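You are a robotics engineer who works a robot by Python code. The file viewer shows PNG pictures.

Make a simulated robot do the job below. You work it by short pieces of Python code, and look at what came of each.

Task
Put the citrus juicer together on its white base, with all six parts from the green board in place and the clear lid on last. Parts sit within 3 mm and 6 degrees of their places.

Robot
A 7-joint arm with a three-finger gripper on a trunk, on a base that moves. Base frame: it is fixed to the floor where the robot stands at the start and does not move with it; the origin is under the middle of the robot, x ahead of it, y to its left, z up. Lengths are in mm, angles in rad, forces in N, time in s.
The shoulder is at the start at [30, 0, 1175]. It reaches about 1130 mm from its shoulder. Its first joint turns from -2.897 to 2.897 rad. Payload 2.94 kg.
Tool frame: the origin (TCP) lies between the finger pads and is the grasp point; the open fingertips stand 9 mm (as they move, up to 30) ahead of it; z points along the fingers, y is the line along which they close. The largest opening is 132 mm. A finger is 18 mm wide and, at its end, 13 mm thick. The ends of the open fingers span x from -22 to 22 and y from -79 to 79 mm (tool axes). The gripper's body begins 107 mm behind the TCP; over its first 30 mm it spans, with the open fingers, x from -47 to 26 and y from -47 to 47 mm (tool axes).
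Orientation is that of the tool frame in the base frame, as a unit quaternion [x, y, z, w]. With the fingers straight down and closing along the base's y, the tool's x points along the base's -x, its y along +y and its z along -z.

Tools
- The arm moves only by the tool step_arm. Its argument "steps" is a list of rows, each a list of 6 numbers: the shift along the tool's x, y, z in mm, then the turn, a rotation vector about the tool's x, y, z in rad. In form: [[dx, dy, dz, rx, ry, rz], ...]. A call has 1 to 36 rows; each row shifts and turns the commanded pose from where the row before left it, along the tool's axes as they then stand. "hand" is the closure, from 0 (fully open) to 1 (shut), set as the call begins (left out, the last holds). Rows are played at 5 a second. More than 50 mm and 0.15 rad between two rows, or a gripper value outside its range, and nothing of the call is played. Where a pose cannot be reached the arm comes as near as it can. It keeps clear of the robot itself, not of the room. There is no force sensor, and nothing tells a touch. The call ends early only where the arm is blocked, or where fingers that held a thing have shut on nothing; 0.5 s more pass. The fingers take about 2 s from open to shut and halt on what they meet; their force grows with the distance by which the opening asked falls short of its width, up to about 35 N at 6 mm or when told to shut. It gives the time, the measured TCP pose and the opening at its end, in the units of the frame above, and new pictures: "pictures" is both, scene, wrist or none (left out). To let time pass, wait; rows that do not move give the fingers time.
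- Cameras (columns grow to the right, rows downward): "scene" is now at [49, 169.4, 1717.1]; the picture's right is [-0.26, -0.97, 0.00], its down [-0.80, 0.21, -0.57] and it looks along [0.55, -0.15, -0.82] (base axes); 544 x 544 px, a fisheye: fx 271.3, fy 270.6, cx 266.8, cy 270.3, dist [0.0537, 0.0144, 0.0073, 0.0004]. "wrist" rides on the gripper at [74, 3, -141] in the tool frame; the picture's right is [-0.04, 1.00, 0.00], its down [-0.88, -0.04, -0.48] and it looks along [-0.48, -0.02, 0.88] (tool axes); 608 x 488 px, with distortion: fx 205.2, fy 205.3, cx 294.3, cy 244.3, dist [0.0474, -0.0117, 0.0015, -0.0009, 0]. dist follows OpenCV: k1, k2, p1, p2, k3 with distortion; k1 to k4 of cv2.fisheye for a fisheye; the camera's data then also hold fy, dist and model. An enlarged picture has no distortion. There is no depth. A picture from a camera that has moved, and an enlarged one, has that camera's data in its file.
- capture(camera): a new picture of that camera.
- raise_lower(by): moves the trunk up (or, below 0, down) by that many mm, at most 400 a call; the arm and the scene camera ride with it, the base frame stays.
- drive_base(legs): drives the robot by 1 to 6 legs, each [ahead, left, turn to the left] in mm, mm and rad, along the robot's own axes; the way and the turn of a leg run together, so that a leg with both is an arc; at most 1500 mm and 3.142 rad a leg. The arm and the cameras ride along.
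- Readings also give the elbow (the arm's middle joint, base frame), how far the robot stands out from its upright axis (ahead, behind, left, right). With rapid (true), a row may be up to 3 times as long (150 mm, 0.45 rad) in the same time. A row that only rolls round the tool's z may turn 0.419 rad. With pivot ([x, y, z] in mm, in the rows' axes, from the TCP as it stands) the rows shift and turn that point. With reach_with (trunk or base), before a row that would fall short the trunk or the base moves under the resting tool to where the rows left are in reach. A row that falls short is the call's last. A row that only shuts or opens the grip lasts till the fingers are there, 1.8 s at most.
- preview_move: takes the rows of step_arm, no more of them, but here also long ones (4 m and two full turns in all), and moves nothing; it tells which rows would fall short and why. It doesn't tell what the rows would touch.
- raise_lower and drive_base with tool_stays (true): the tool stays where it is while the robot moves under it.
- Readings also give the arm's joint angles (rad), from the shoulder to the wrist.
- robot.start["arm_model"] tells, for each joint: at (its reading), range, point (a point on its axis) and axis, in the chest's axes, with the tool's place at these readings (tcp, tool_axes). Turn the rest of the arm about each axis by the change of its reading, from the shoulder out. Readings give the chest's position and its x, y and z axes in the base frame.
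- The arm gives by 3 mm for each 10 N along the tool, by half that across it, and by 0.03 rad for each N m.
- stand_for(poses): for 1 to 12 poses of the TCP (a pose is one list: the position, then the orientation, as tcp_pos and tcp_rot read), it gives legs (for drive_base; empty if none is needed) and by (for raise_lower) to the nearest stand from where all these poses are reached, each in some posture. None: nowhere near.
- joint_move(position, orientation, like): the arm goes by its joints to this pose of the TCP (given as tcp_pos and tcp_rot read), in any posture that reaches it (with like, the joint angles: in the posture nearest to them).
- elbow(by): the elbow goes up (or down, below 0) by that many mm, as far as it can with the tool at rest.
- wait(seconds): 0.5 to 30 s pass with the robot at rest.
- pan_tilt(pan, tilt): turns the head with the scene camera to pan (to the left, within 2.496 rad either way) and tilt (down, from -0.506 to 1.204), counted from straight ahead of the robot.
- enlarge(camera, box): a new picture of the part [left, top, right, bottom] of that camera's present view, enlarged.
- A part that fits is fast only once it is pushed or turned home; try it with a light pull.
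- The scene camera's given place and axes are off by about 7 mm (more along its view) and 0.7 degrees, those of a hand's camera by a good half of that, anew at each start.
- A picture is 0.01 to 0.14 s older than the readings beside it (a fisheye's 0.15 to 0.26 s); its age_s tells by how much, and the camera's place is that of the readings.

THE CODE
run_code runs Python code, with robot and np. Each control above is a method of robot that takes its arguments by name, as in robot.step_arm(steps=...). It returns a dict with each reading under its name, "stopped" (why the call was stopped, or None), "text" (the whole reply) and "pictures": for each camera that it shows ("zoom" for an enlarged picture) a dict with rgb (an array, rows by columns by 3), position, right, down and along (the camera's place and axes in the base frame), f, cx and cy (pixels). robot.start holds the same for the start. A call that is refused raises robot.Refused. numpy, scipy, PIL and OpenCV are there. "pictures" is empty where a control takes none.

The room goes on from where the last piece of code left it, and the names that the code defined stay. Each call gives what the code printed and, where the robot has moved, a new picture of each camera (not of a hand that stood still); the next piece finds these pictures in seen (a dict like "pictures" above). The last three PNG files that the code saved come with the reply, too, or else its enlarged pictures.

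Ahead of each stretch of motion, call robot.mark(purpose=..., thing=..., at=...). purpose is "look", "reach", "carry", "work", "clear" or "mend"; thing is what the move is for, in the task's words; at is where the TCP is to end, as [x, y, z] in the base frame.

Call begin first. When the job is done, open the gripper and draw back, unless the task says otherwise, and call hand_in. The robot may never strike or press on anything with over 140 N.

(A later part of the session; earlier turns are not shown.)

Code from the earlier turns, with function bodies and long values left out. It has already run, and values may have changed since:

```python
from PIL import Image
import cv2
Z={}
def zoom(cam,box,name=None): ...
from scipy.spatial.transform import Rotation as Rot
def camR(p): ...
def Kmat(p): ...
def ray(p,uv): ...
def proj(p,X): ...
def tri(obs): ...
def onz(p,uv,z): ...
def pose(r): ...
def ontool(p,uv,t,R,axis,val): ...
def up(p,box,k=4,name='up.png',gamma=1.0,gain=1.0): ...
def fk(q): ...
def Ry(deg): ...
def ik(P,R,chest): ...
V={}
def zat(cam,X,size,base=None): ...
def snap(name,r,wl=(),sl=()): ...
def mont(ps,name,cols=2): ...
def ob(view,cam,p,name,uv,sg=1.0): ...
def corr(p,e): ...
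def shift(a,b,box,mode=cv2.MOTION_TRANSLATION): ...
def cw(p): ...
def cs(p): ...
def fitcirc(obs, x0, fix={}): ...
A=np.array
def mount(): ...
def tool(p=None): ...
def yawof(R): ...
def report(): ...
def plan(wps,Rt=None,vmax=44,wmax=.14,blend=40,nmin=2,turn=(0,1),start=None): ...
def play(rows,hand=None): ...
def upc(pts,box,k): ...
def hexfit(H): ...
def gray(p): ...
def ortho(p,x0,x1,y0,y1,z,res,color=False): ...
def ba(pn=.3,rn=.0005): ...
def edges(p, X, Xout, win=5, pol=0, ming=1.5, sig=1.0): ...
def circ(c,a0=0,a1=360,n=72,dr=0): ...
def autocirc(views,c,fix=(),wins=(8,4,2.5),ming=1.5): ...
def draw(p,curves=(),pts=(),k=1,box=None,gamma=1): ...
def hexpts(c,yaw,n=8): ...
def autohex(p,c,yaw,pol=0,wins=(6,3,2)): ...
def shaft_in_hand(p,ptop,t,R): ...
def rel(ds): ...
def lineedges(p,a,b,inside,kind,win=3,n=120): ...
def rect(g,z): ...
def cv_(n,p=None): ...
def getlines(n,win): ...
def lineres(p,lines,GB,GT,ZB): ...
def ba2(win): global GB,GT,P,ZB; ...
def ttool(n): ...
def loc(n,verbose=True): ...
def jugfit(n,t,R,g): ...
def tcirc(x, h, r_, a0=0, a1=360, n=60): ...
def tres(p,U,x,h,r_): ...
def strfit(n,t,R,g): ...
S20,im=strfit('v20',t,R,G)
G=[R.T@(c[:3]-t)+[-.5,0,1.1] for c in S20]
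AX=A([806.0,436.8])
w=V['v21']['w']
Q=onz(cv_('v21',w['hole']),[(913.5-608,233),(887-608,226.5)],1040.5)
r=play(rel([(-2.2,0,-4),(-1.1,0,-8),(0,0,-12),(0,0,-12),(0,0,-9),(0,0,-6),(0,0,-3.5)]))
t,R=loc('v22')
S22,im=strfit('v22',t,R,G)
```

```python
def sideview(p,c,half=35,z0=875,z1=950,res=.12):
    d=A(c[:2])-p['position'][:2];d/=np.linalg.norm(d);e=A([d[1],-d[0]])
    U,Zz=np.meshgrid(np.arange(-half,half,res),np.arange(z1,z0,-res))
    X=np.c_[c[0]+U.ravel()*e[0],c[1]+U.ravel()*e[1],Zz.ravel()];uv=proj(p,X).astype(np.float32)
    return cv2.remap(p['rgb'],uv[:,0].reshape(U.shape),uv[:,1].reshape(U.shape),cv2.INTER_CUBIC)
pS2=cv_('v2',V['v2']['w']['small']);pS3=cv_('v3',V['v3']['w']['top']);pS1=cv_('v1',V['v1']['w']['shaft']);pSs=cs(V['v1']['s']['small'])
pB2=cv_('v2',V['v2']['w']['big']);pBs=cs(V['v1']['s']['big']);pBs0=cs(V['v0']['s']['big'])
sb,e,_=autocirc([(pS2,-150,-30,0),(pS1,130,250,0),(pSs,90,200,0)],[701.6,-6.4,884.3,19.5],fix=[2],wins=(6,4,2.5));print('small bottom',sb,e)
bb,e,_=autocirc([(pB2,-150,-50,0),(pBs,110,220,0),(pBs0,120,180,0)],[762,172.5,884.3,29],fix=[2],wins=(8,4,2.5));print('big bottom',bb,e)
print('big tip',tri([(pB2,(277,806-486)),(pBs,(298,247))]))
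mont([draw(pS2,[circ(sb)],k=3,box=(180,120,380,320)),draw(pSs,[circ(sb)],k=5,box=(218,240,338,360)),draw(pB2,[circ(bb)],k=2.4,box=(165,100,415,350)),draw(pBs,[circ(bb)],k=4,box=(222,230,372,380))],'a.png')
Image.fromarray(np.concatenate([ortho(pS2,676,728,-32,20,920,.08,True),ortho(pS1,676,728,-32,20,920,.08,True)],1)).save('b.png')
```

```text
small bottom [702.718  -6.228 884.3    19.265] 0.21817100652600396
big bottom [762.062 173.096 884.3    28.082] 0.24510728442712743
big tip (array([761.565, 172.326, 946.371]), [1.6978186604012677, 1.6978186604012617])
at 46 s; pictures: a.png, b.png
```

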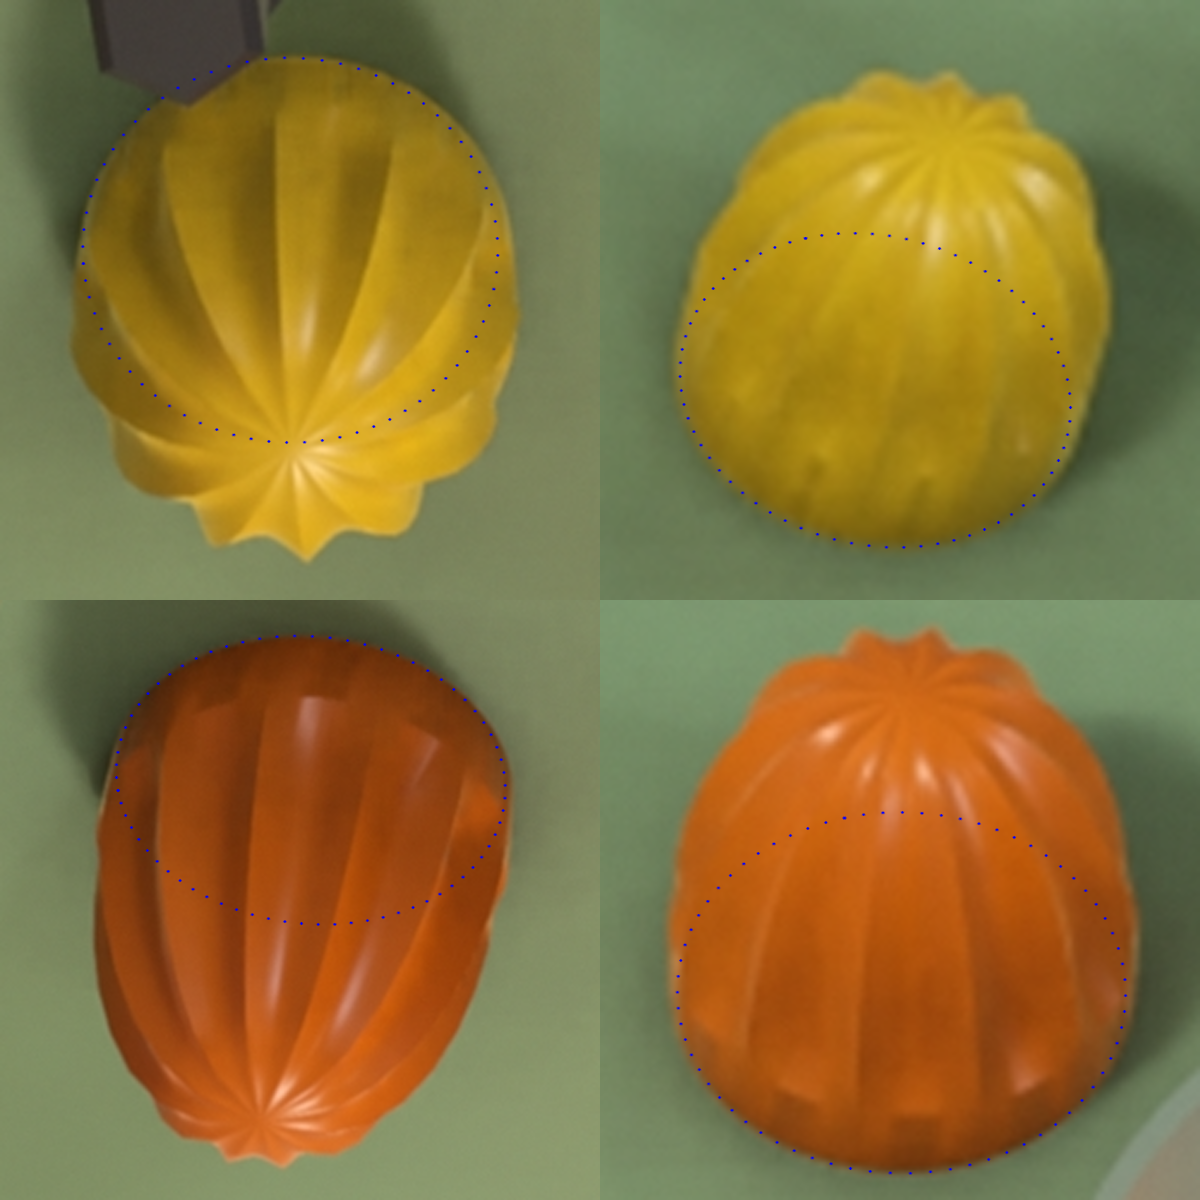

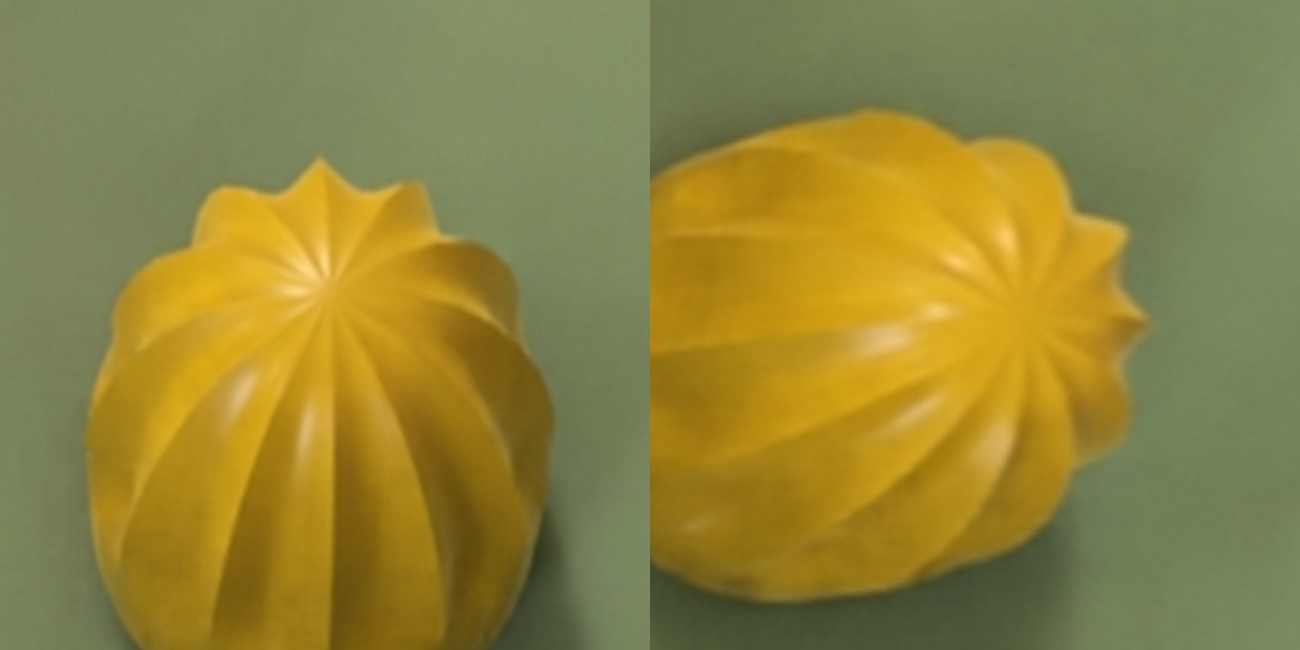

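```python
robot.mark(purpose='clear',thing='white strainer',at=[806,437,1088])
r=play(rel([(.4,-1.1,1.5),(0,0,0),(0,0,0),(0,0,10),(0,0,24),(0,0,20)]),0.0)
t,R=tool()
snap('v23',r,[('str',(*AX,1025),240),('hole',(*AX,1020),100)],[('jug',(795,432,990),55)]);t,R=loc('v23')
S23,im=strfit('v23',t,R,[R.T@(A([*AX,z])-t) for z in (1029.2,1008.6)])
robot.mark(purpose='reach',thing='small yellow cone on the green board',at=[702,-6,915])
g=A([702.3,-6.3,985])
r=play(plan([g+[6,30,95],g],Ry(48),blend=110,turn=(.1,.9),start=(t,R)),0.575)
snap('v24',r,[('cone',(702,-6,905),100),('wide',(702,-6,905),260)],[('jug',(795,432,985),50),('cone',(696,-8,930),50)]);t,R=loc('v24')
mont([im[1],V['v24']['w']['cone'],V['v24']['w']['wide'],V['v24']['s']['jug']],'a.png')
```

```text
rows 6 stopped None t 47.6 read [804.5, 438.1, 1089.3] width 132.0 q [-0.387, 0.525, 0.29, 1.173, 0.003, 1.147, -1.182] trunk [-238.0, 302.0]
tool [ 805.813  438.738 1087.464] yaw 89.99 zaxis [  -2.806    0.273 -999.996]
meas-cmd [-1.081  1.988 -0.251] [0.525 7.183 5.088]
v23 true [ 805.02   438.557 1088.051] [-3.704  0.939] 89.96
rim [ 805.819  437.993 1029.2     60.372] 0.15 [ 0.619 -1.017 58.848]
hole [ 805.913  438.387 1008.6     10.357] 0.02 [ 0.243 -1.187 79.447]
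rows 14 stopped None t 51.6 read [701.7, -7.9, 987.1] width 56.7 q [0.314, 0.279, 0.511, 1.562, 0.003, 0.784, -1.155] trunk [-238.0, 302.0]
tool [701.513  -7.203 985.752] yaw 48.04 zaxis [   2.017    1.769 -999.996]
meas-cmd [-1.512  0.567  1.392] [2.954 6.058 5.23 ]
v24 true [701.399  -7.863 985.838] [-0.046  0.181] 48.04
at 52 s; pictures: scene, wrist, a.png
```

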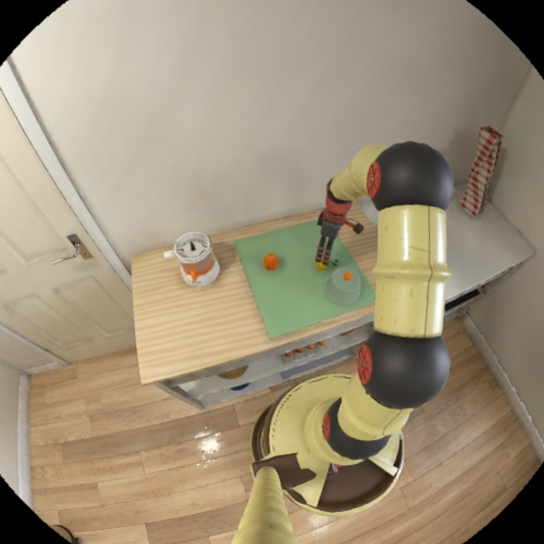

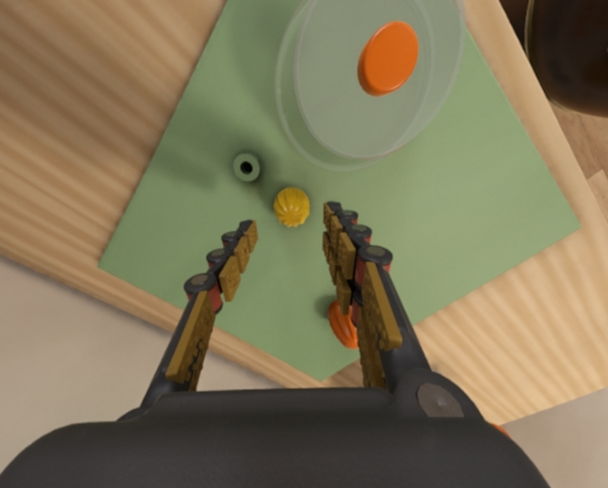

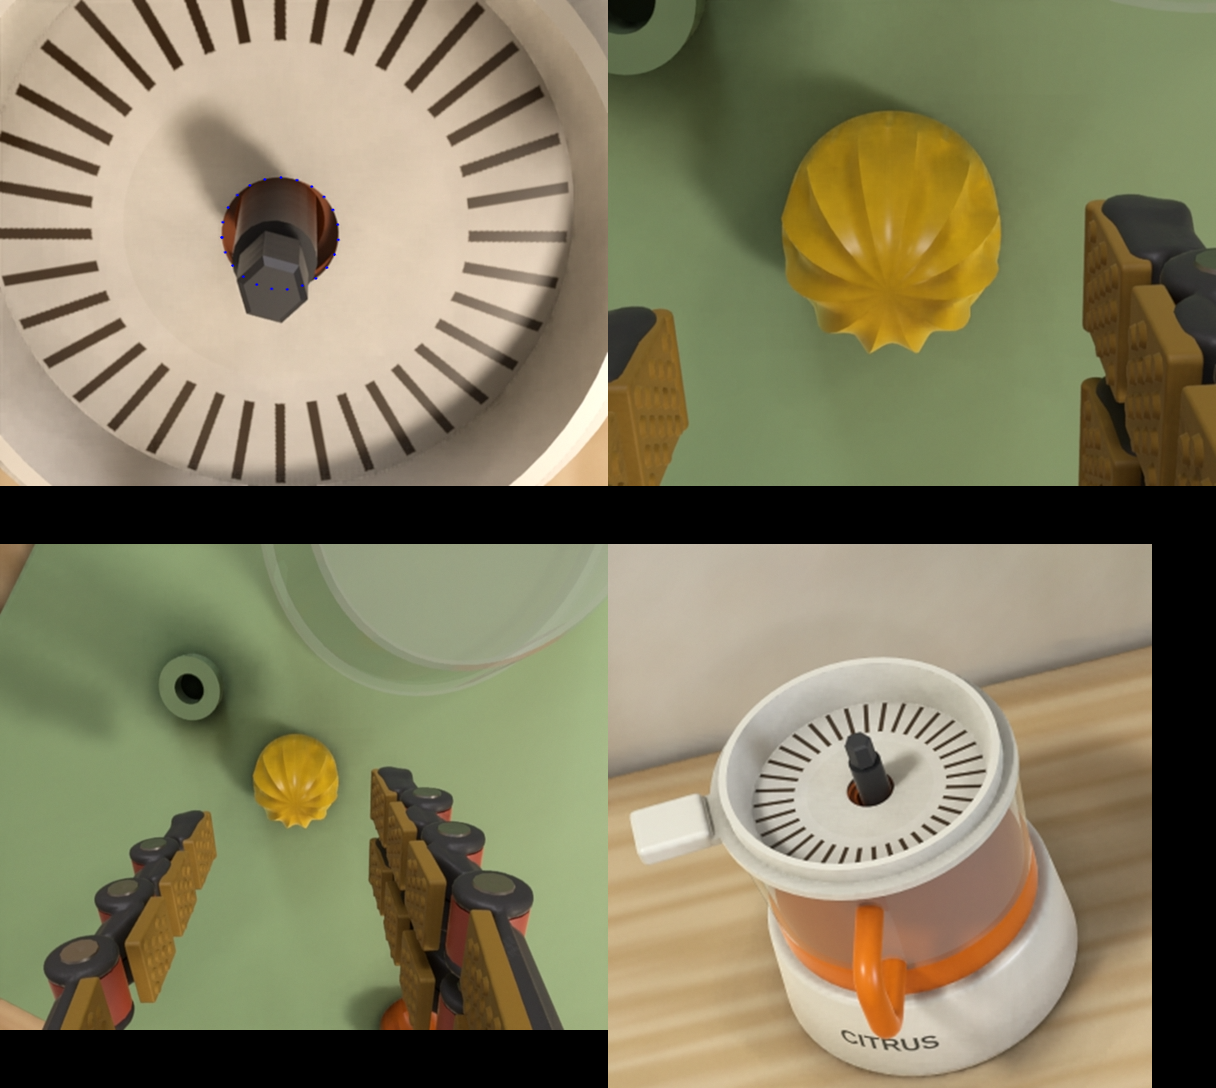

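```python
p23=cv_('v23',V['v23']['w']['hole'])
u=A([(265,265),(294,270),(302,297),(280,319),(251,314),(243,288)]);print('shaft',hexfit(onz(p23,u,1041.5)))
pS4=cv_('v24',V['v24']['w']['cone'])
sb4,e,_=autocirc([(pS4,-190,-75,0)],[702.3,-6.3,884.3,19.3],fix=[2],wins=(8,4,2.5));print('small bottom',sb4,e)
sb,e,_=autocirc([(pS4,-190,-75,0),(pS2,-150,-95,0),(pS1,130,250,0),(pSs,90,200,0),(pS3,-150,-110,0)],sb,wins=(6,4,2.5));print('small bottom',sb,e)
up(V['v24']['w']['cone'],(160,100,410,360),4,'a.png',1.3,1.4)
up(V['v23']['w']['hole'],(200,170,360,330),5,'b.png',0.7,1.2)
print(tri([(pS4,(888-608,297)),(pS2,(278.5,271)),(pS1,(492,215)),(pS3,(318,373))]))
```

```text
shaft (array([ 806.255,  436.371, 1041.5  ]), array([4.552, 4.912, 4.59 , 4.548, 4.916, 4.559]), np.float64(44.65001772468021))
small bottom [702.523  -6.257 884.3    20.024] 0.021203082742296576
small bottom [702.465  -6.315 885.844  20.107] 0.30249244496730804
(array([702.036,  -6.597, 926.985]), [0.48989002433995404, 0.43587696973292317, 0.31562123207309173, 0.7978464370515308])
at 52 s; pictures: a.png, b.png
```

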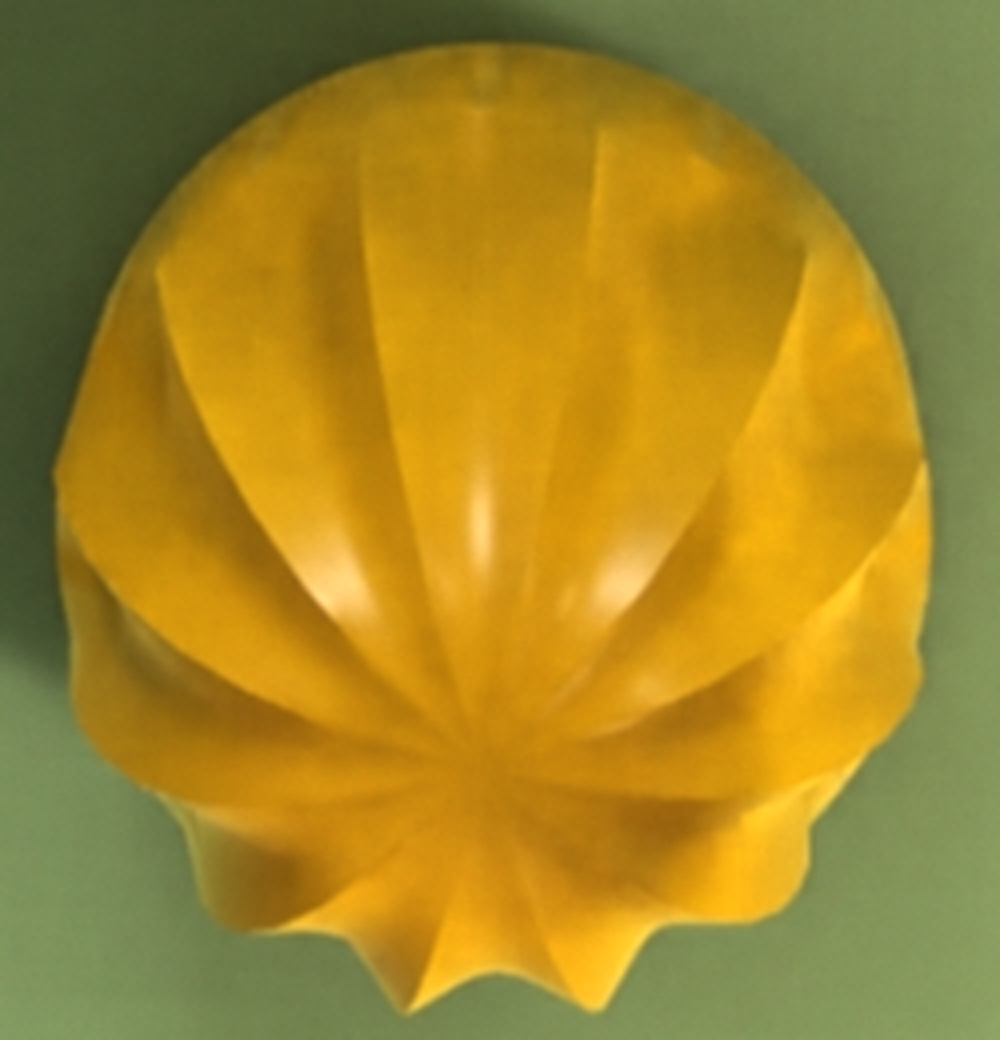

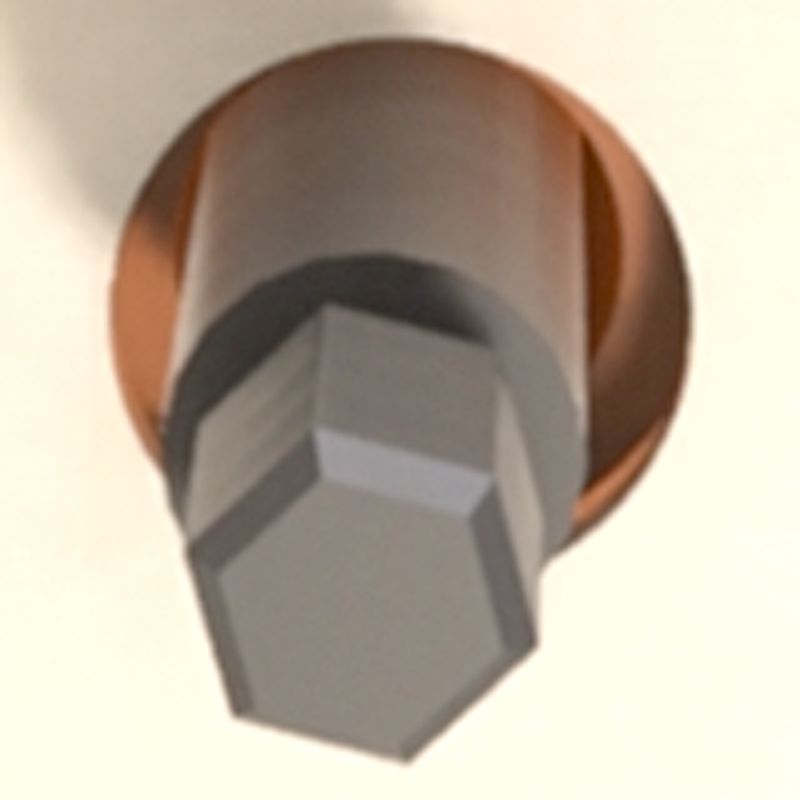

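```python
r=play(plan([[702.4,-6.3,915.3]],Ry(48),vmax=28,start=(t,R)))
snap('v25',r,[('cone',(702,-6,905),100)],[('cone',(696,-8,930),50)]);t,R=loc('v25')
pS5=cv_('v25',V['v25']['w']['cone'])
sb5,e,_=autocirc([(pS5,-190,-75,0)],[702.4,-6.3,884.3,20],fix=[2],wins=(8,4,2.5));print('small bottom',sb5,e,R.T@(sb5[:3]-t))
mont([draw(pS5,[circ(sb5)]),V['v25']['s']['cone']],'a.png')
```

```text
rows 4 stopped None t 52.8 read [701.9, -6.8, 917.1] width 56.7 q [0.314, 0.365, 0.565, 1.541, 0.003, 0.667, -1.155] trunk [-238.0, 302.0]
tool [701.978  -5.851 916.473] yaw 48.08 zaxis [  -0.827    1.191 -999.999]
meas-cmd [-2.629  0.459  2.642] [2.56  8.949 6.518]
v25 true [701.628  -7.202 916.406] [-1.392 -0.087] 48.02
small bottom [702.742  -6.395 884.3    20.126] 0.012666414478443608 [-1.378 -0.32  32.105]
at 53 s; pictures: scene, wrist, a.png
```

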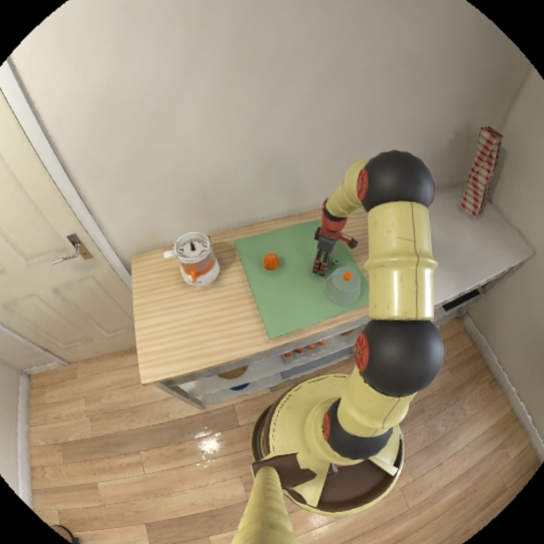

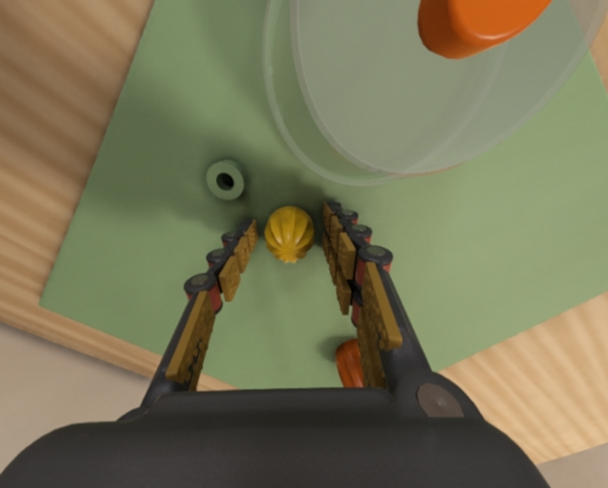

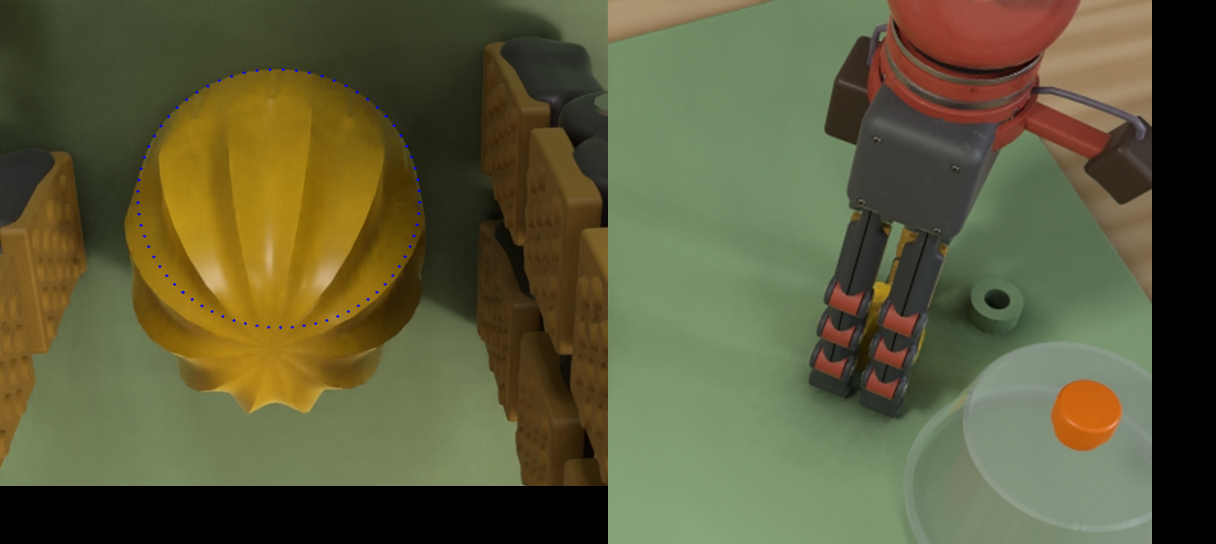

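```python
r=play([[-1.5,-.3,1.3,0,0,0],[0]*6,[0]*6],0.78)
snap('v26',r,[('cone',(702,-6,905),100)],[('cone',(696,-8,930),50)]);t,R=loc('v26')
pS6=cv_('v26',V['v26']['w']['cone'])
sb6,e,_=autocirc([(pS6,-190,-75,0)],[702.4,-6.3,884.3,20],fix=[2],wins=(8,4,2.5));print('small bottom',sb6,e,R.T@(sb6[:3]-t))
BOX=[240,195,340,275]
Z['c26']=zoom('wrist',BOX)
mont([draw(pS6,[circ(sb6)]),V['v26']['s']['cone']],'a.png')
```

```text
rows 3 stopped None t 54.0 read [703.9, -4.9, 917.4] width 38.6 q [0.311, 0.368, 0.564, 1.538, 0.002, 0.668, -1.147] trunk [-238.0, 302.0]
tool [703.08   -4.209 917.652] yaw 47.92 zaxis [  -1.179    1.134 -999.999]
meas-cmd [-2.769  1.195  5.112] [2.514 9.301 3.644]
v26 true [702.756  -5.781 916.917] [-1.886 -1.06 ] 47.86
small bottom [702.614  -6.27  884.3    20.124] 0.01135859348712696 [ 0.391 -0.245 32.618]
at 54 s; pictures: scene, wrist, a.png
```

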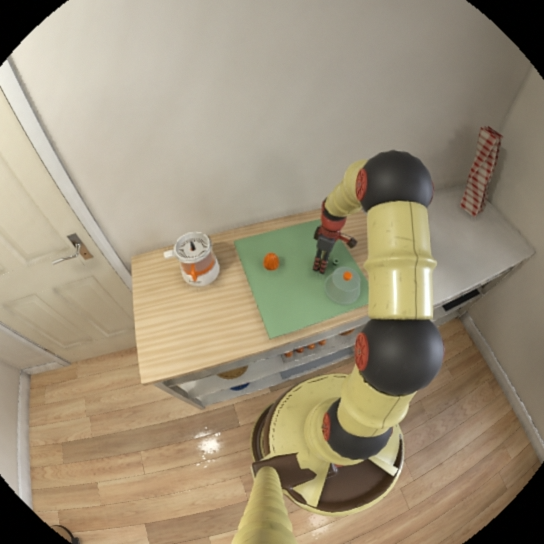

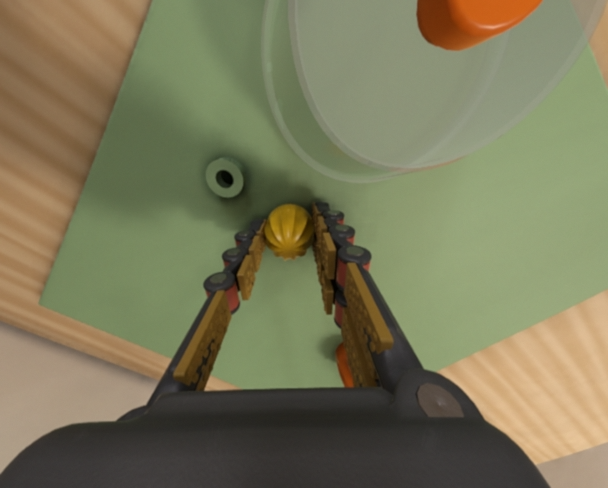

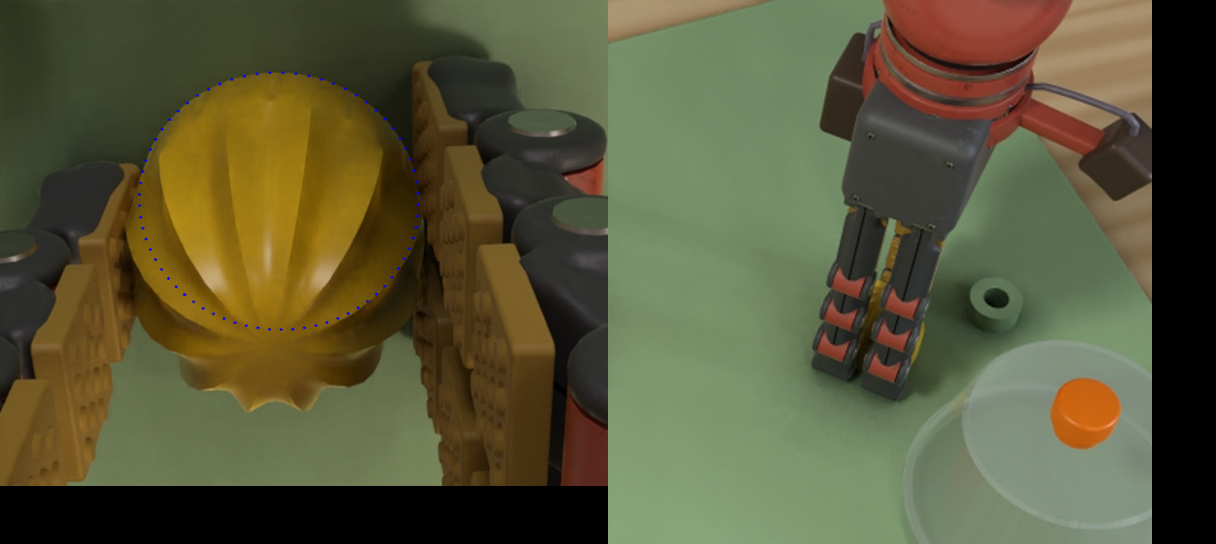

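```python
robot.mark(purpose='carry',thing='small yellow cone onto the shaft',at=[806,437,1052])
r=play(plan([t+[0,0,225],[806.3,437,1142]],Ry(58),blend=120,turn=(.2,1),start=(t,R)))
t,R=tool()
snap('v27',r,[('str',(*AX,1025),200),('hole',(*AX,1025),100)],[('jug',(795,432,1060),45)]);t,R=loc('v27')
Z['c27']=zoom('wrist',BOX)
def conefit(n,p,t,R,g,r0,h=0):
    y=yawof(R)-180
    c,e,o=autocirc([(cv_(n,p),y-58,y+58,0)],[*(t+R@g),r0],fix=[2],wins=(8,4,2.5));print('cone',c,'%.3f'%e,R.T@(c[:3]-t));return c
GC=A([.39,-.25,32.6])
c=conefit('v27',Z['c27'],t,R,GC,20.1)
mont([Z['c26'],draw(cv_('v27',Z['c27']),[circ(c)]),V['v27']['w']['hole'],V['v27']['s']['jug']],'a.png')
```

```text
rows 17 stopped None t 58.5 read [805.8, 437.1, 1140.9] width 38.6 q [-0.387, 0.499, 0.264, 1.133, -0.003, 1.234, -0.621] trunk [-238.0, 302.0]
tool [ 804.74   436.883 1141.256] yaw 57.90 zaxis [   6.81    -1.447 -999.976]
meas-cmd [-3.542 -0.3    2.746] [-1.117  3.201  0.836]
v27 true [ 804.967  437.383 1140.685] [ 7.415 -0.97 ] 57.88
cone [ 805.079  436.705 1108.087   19.942] 0.024 [ 0.617 -0.234 32.599]
at 59 s; pictures: scene, wrist, a.png
```

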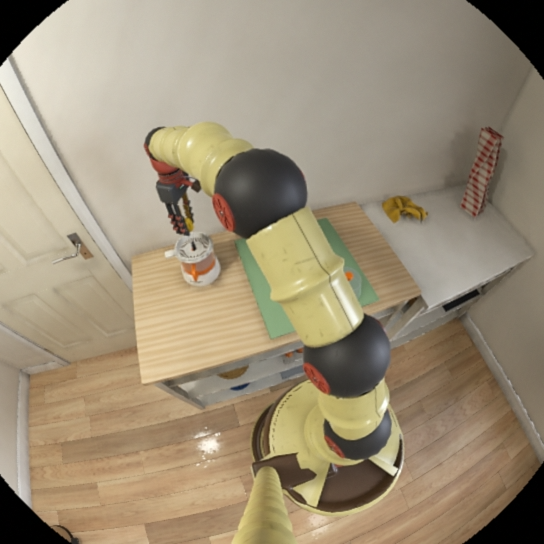

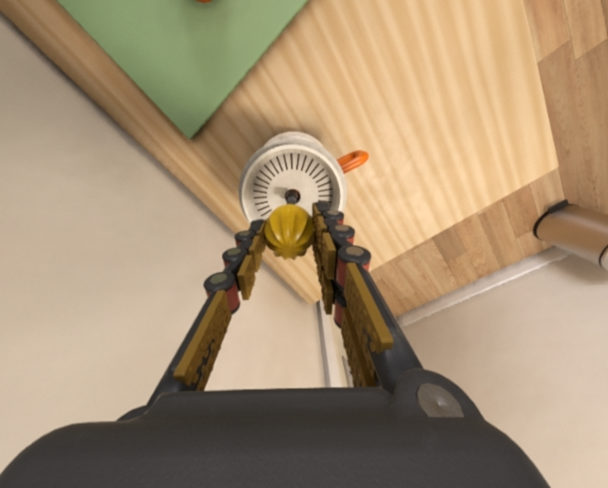

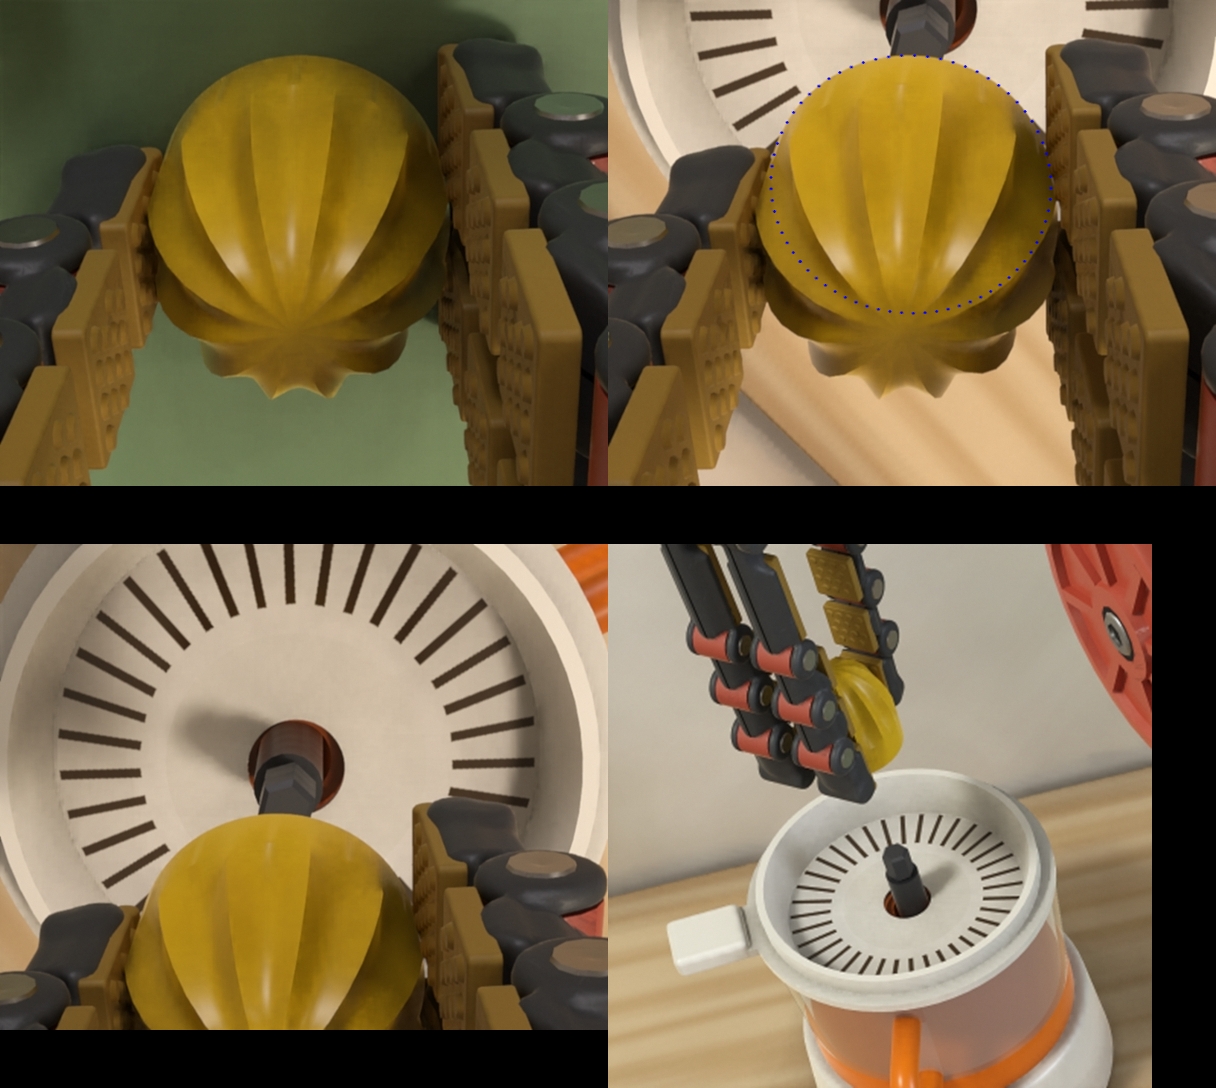

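```python
p27=cv_('v27',V['v27']['w']['hole']);p22=cv_('v22',V['v22']['w']['hole']);ps27=cs(V['v27']['s']['jug'])
# height of the shoulder from the hex edge in v23
ut=upc([(322,480),(468,515),(503,655),(398,750),(257,712),(216,572)],(200,170),5)
top=hexfit(onz(p23,ut,1041.3));print('top',top)
hc=upc([(313,428),(492,473),(187,548)],(200,170),5);hb=upc([(328,305),(497,350),(203,422)],(200,170),5)
for z in (1039.3,1040.1): print(z,np.linalg.norm(onz(p23,hc,z)[:,:2]-top[0][:2],axis=1))
for z in (1027.3,1028.3,1029.3): print(z,np.linalg.norm(onz(p23,hb,z)[:,:2]-top[0][:2],axis=1))
for n,p_,y in (('v22',p22,-90),('v23',p23,-90),('v27',p27,-122)):
    c,e,_=autocirc([(p_,y-70,y+70,1)],[806.2,436.7,1028.3,7],fix=[2,3],wins=(5,3,2),ming=.5)
    h,e2,_=autocirc([(p_,y-100,y+100,1)],[805.9,438.3,1008.6,10.3],fix=[2],wins=(5,3,2))
    ri,e1,_=autocirc([(cv_(n,V[n]['w']['str']),y-85,y-20,-1),(cv_(n,V[n]['w']['str']),y+20,y+85,-1)],[805.8,438,1029.2,60],fix=[2],wins=(3,2,2),ming=.7)
    print(n,'shoulder',c,'%.2f'%e,'hole',h,'%.2f'%e2,'rim',ri,'%.2f'%e1,(c-h)[:2])
h,e2,_=autocirc([(ps27,80,290,1)],[805.9,438.3,1008.6,10.3],fix=[2],wins=(5,3,2))
c,e,_=autocirc([(ps27,85,110,1),(ps27,265,290,1)],[806.2,436.7,1027,7],fix=[0,2],wins=(4,3,2));print('scene',h,c)
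mont([draw(p27,[circ([806.2,436.7,1028.3,7],n=30),circ([806.2,436.7,1041.3,4.66],44,404,7)],k=5,box=(230,160,360,290),gamma=.7),draw(ps27,[circ([806.2,436.7,1028.3,7],n=30),circ([806.2,436.7,1041.3,4.66],44,404,7),circ([805.9,438.3,1008.6,10.3],n=30)],k=6.5,box=(250,285,350,385),gamma=.7)],'a.png')
```

```text
top (array([ 806.381,  436.482, 1041.3  ]), array([4.509, 4.637, 4.563, 4.612, 4.571, 4.625]), np.float64(41.19755851880492))
1039.3 [5.497 5.579 5.578]
1040.1 [5.769 5.791 5.617]
1027.3 [5.319 5.485 5.606]
1028.3 [5.639 5.726 5.638]
1029.3 [5.962 5.977 5.693]
v22 shoulder [ 805.991  436.082 1028.3      7.   ] 0.06 hole [ 805.477  438.299 1008.6     10.314] 0.02 rim [ 805.472  437.736 1029.2     59.995] 0.11 [ 0.514 -2.217]
v23 shoulder [ 806.314  436.323 1028.3      7.   ] 0.06 hole [ 805.915  438.375 1008.6     10.347] 0.02 rim [ 805.964  437.708 1029.2     60.136] 0.12 [ 0.399 -2.052]
v27 shoulder [ 805.741  436.638 1028.3      7.   ] 0.07 hole [ 805.536  438.469 1008.6     10.36 ] 0.03 rim [ 805.337  438.07  1029.2     60.548] 0.07 [ 0.205 -1.831]
scene [ 806.267  438.303 1008.6     10.366] [ 806.2    436.64  1027.       6.912]
at 59 s; pictures: a.png
```

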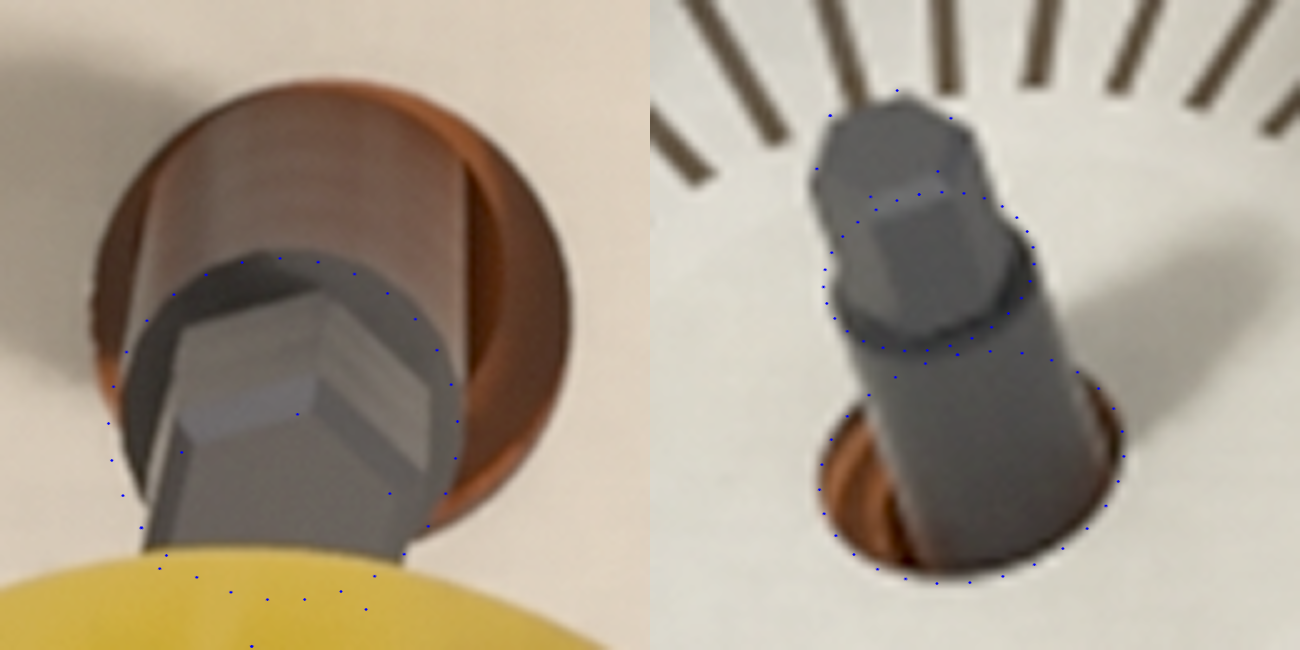

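```python
c=conefit('v27',Z['c27'],t,R,GC,20)
Q=onz(cv_('v27',Z['c27']),[(251,95),(334,97),(183,137),(408,135)],c[2]+10)-c[:3]
ang=np.degrees(np.arctan2(Q[:,1],Q[:,0]));print(ang%30,np.hypot(Q[:,0],Q[:,1]))
dy=11.2-np.mean(ang%30);print(dy)
Rt=Rot.from_euler('z',np.clip(dy,-4,4),degrees=True).as_matrix()@R
GC=A([.6,-.24,32.6])
r=play(plan([A([805.9,436.6,1044.5])-Ry(56)@GC],Rt,vmax=25,start=(t,R)))
def atshaft(n,r,G_,r0):
    t,R=tool()
    snap(n,r,[('str',(*AX,1025),240)],[('jug',(795,432,1030),45)]);t,R=loc(n)
    Z['c'+n]=zoom('wrist',BOX);y=yawof(R)-180
    c=conefit(n,Z['c'+n],t,R,G_,r0);p_=cv_(n,V[n]['w']['str'])
    ri,e1,o=autocirc([(p_,y-75,y-15,-1),(p_,y+15,y+80,-1)],[805.8,438,1029.2,60],fix=[2],wins=(3,2,2),ming=.7)
    print('rim',ri,'%.2f'%e1,'shaft - cone',ri[:2]+[.4,-1.35]-c[:2])
    mont([draw(p_,[circ(ri)],[x[1] for x in o]),draw(cv_(n,Z['c'+n]),[circ(c)]),V[n]['s']['jug']],'a.png',3)
    return t,R,c,ri
t,R,c,ri=atshaft('v28',r,GC,20)
```

```text
cone [ 805.077  436.704 1108.087   19.941] 0.024 [ 0.619 -0.232 32.599]
[14.261 10.731 17.018  6.384] [18.831 18.169 19.382 18.906]
-0.8987310285552184
rows 4 stopped None t 59.8 read [806.9, 436.6, 1078.2] width 38.6 q [-0.384, 0.529, 0.316, 1.164, -0.003, 1.122, -0.614] trunk [-238.0, 302.0]
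tool [ 809.416  436.502 1076.472] yaw 57.43 zaxis [   3.814   -2.392 -999.99 ]
meas-cmd [-0.1   -0.569  1.545] [-1.996  6.193  8.34 ]
v28 true [ 808.525  436.251 1075.895] [ 3.704 -2.143] 57.39
cone [ 808.555  435.563 1043.297   19.983] 0.023 [ 0.57  -0.257 32.6  ]
rim [ 805.403  437.692 1029.2     60.171] 0.11 shaft - cone [-2.752  0.779]
at 60 s; pictures: scene, wrist, a.png
```

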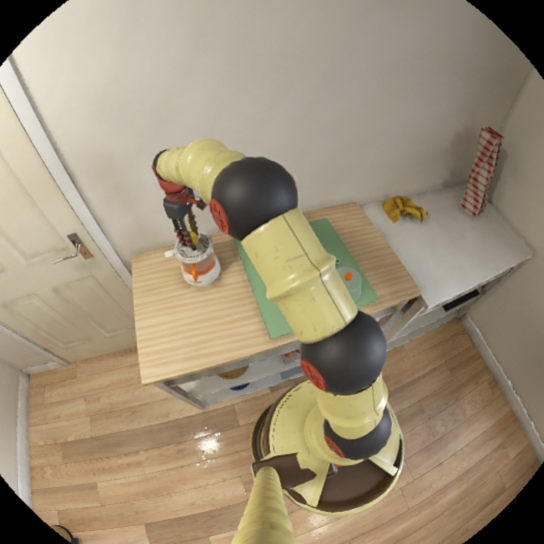

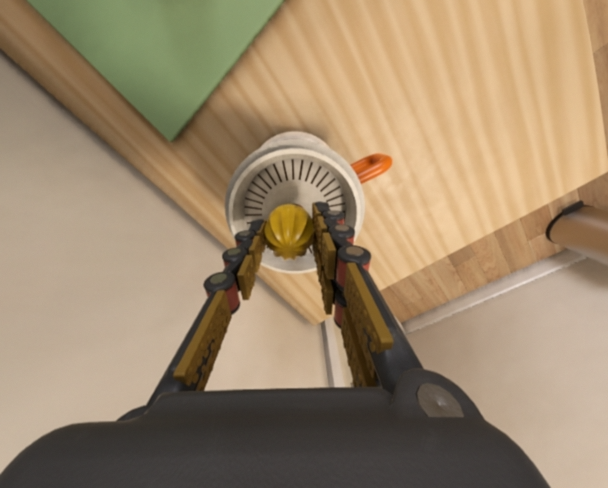

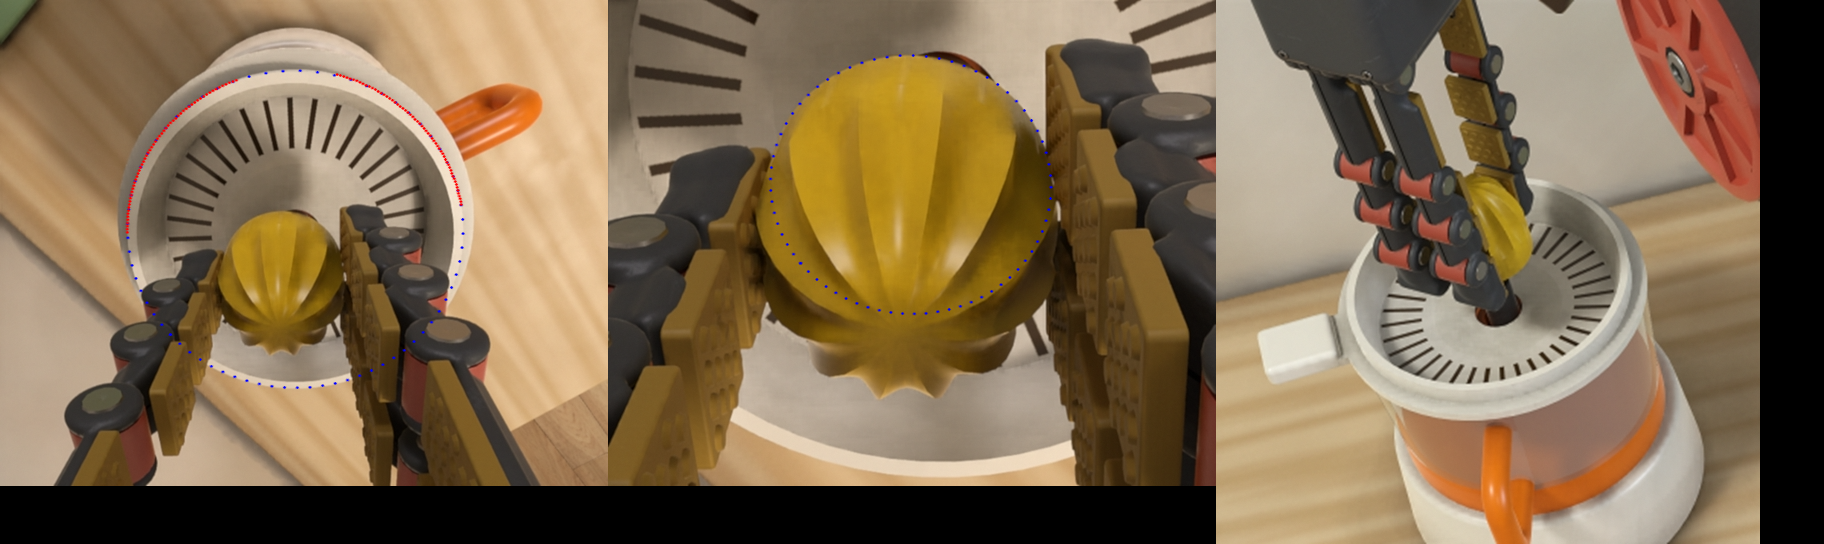

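```python
r=play(rel([(-2.4,.7,-1.0,-.4)]))
t,R,c,ri=atshaft('v29',r,GC,20)
```

```text
rows 1 stopped None t 60.3 read [805.1, 436.2, 1074.4] width 38.6 q [-0.387, 0.524, 0.319, 1.171, -0.005, 1.117, -0.602] trunk [-238.0, 302.0]
tool [ 805.082  436.921 1074.606] yaw 56.94 zaxis [   2.034   -3.904 -999.99 ]
meas-cmd [-2.046 -0.871  0.692] [-3.465  7.958  6.795]
v29 true [ 805.759  436.792 1074.265] [ 3.878 -3.773] 56.91
cone [ 805.791  436.061 1041.667   19.988] 0.020 [ 0.561 -0.253 32.6  ]
rim [ 805.375  437.914 1029.2     60.195] 0.13 shaft - cone [-0.016  0.503]
at 60 s; pictures: scene, wrist, a.png
```

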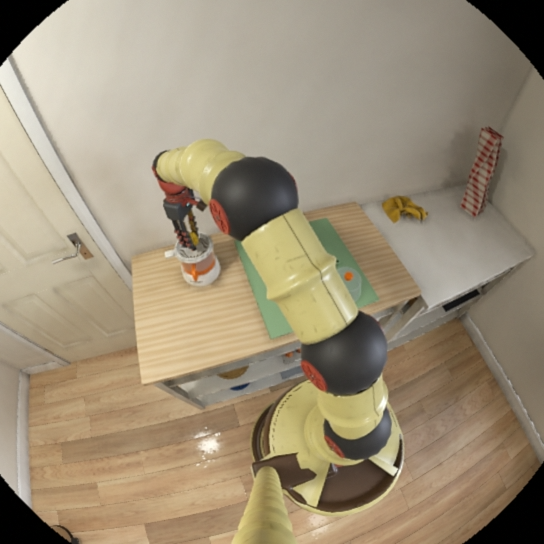

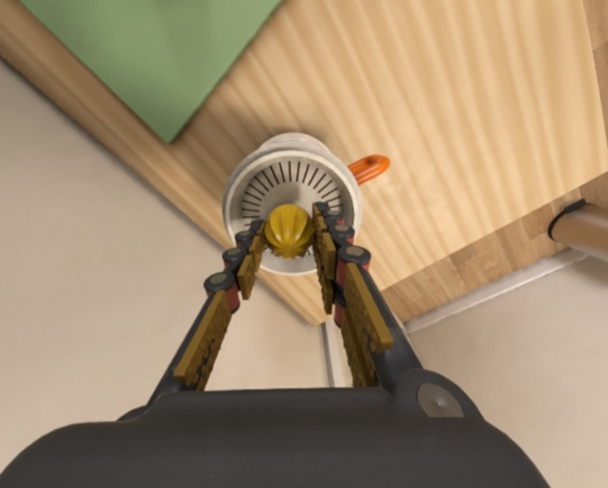

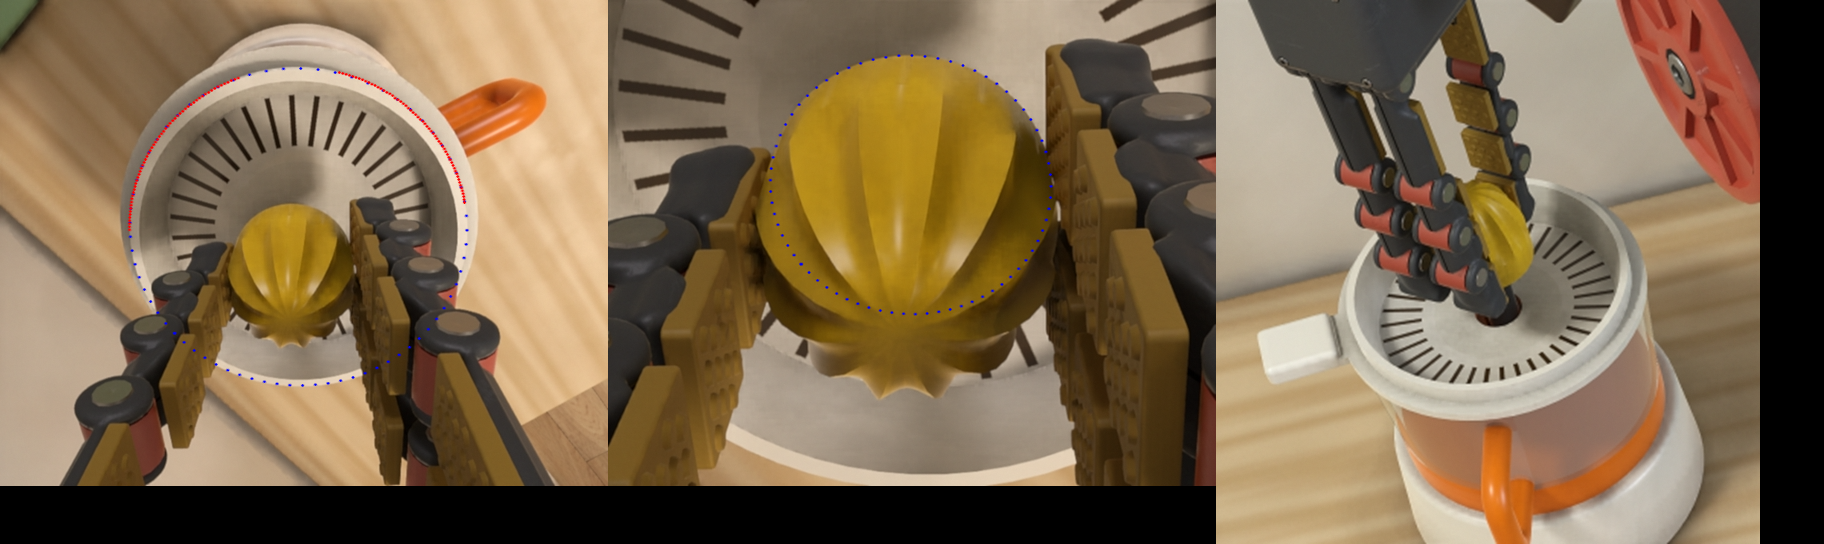

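```python
r=play(rel([(0,.4,-2),(0,0,-3.5)]))
t,R,c,ri=atshaft('v30',r,GC,20)
```

```text
rows 2 stopped None t 61.2 read [805.6, 437.7, 1068.9] width 38.6 q [-0.387, 0.527, 0.323, 1.173, -0.005, 1.108, -0.602] trunk [-238.0, 302.0]
tool [ 805.778  437.645 1069.396] yaw 57.04 zaxis [   1.315   -3.542 -999.993]
meas-cmd [-1.396 -0.566  0.981] [-3.109  8.679  8.48 ]
v30 true [ 805.624  437.518 1068.817] [ 2.08  -2.843] 56.94
cone [ 805.628  436.82  1036.219   20.015] 0.016 [ 0.542 -0.277 32.6  ]
rim [ 805.474  437.467 1029.2     60.086] 0.13 shaft - cone [ 0.246 -0.702]
at 61 s; pictures: scene, wrist, a.png
```

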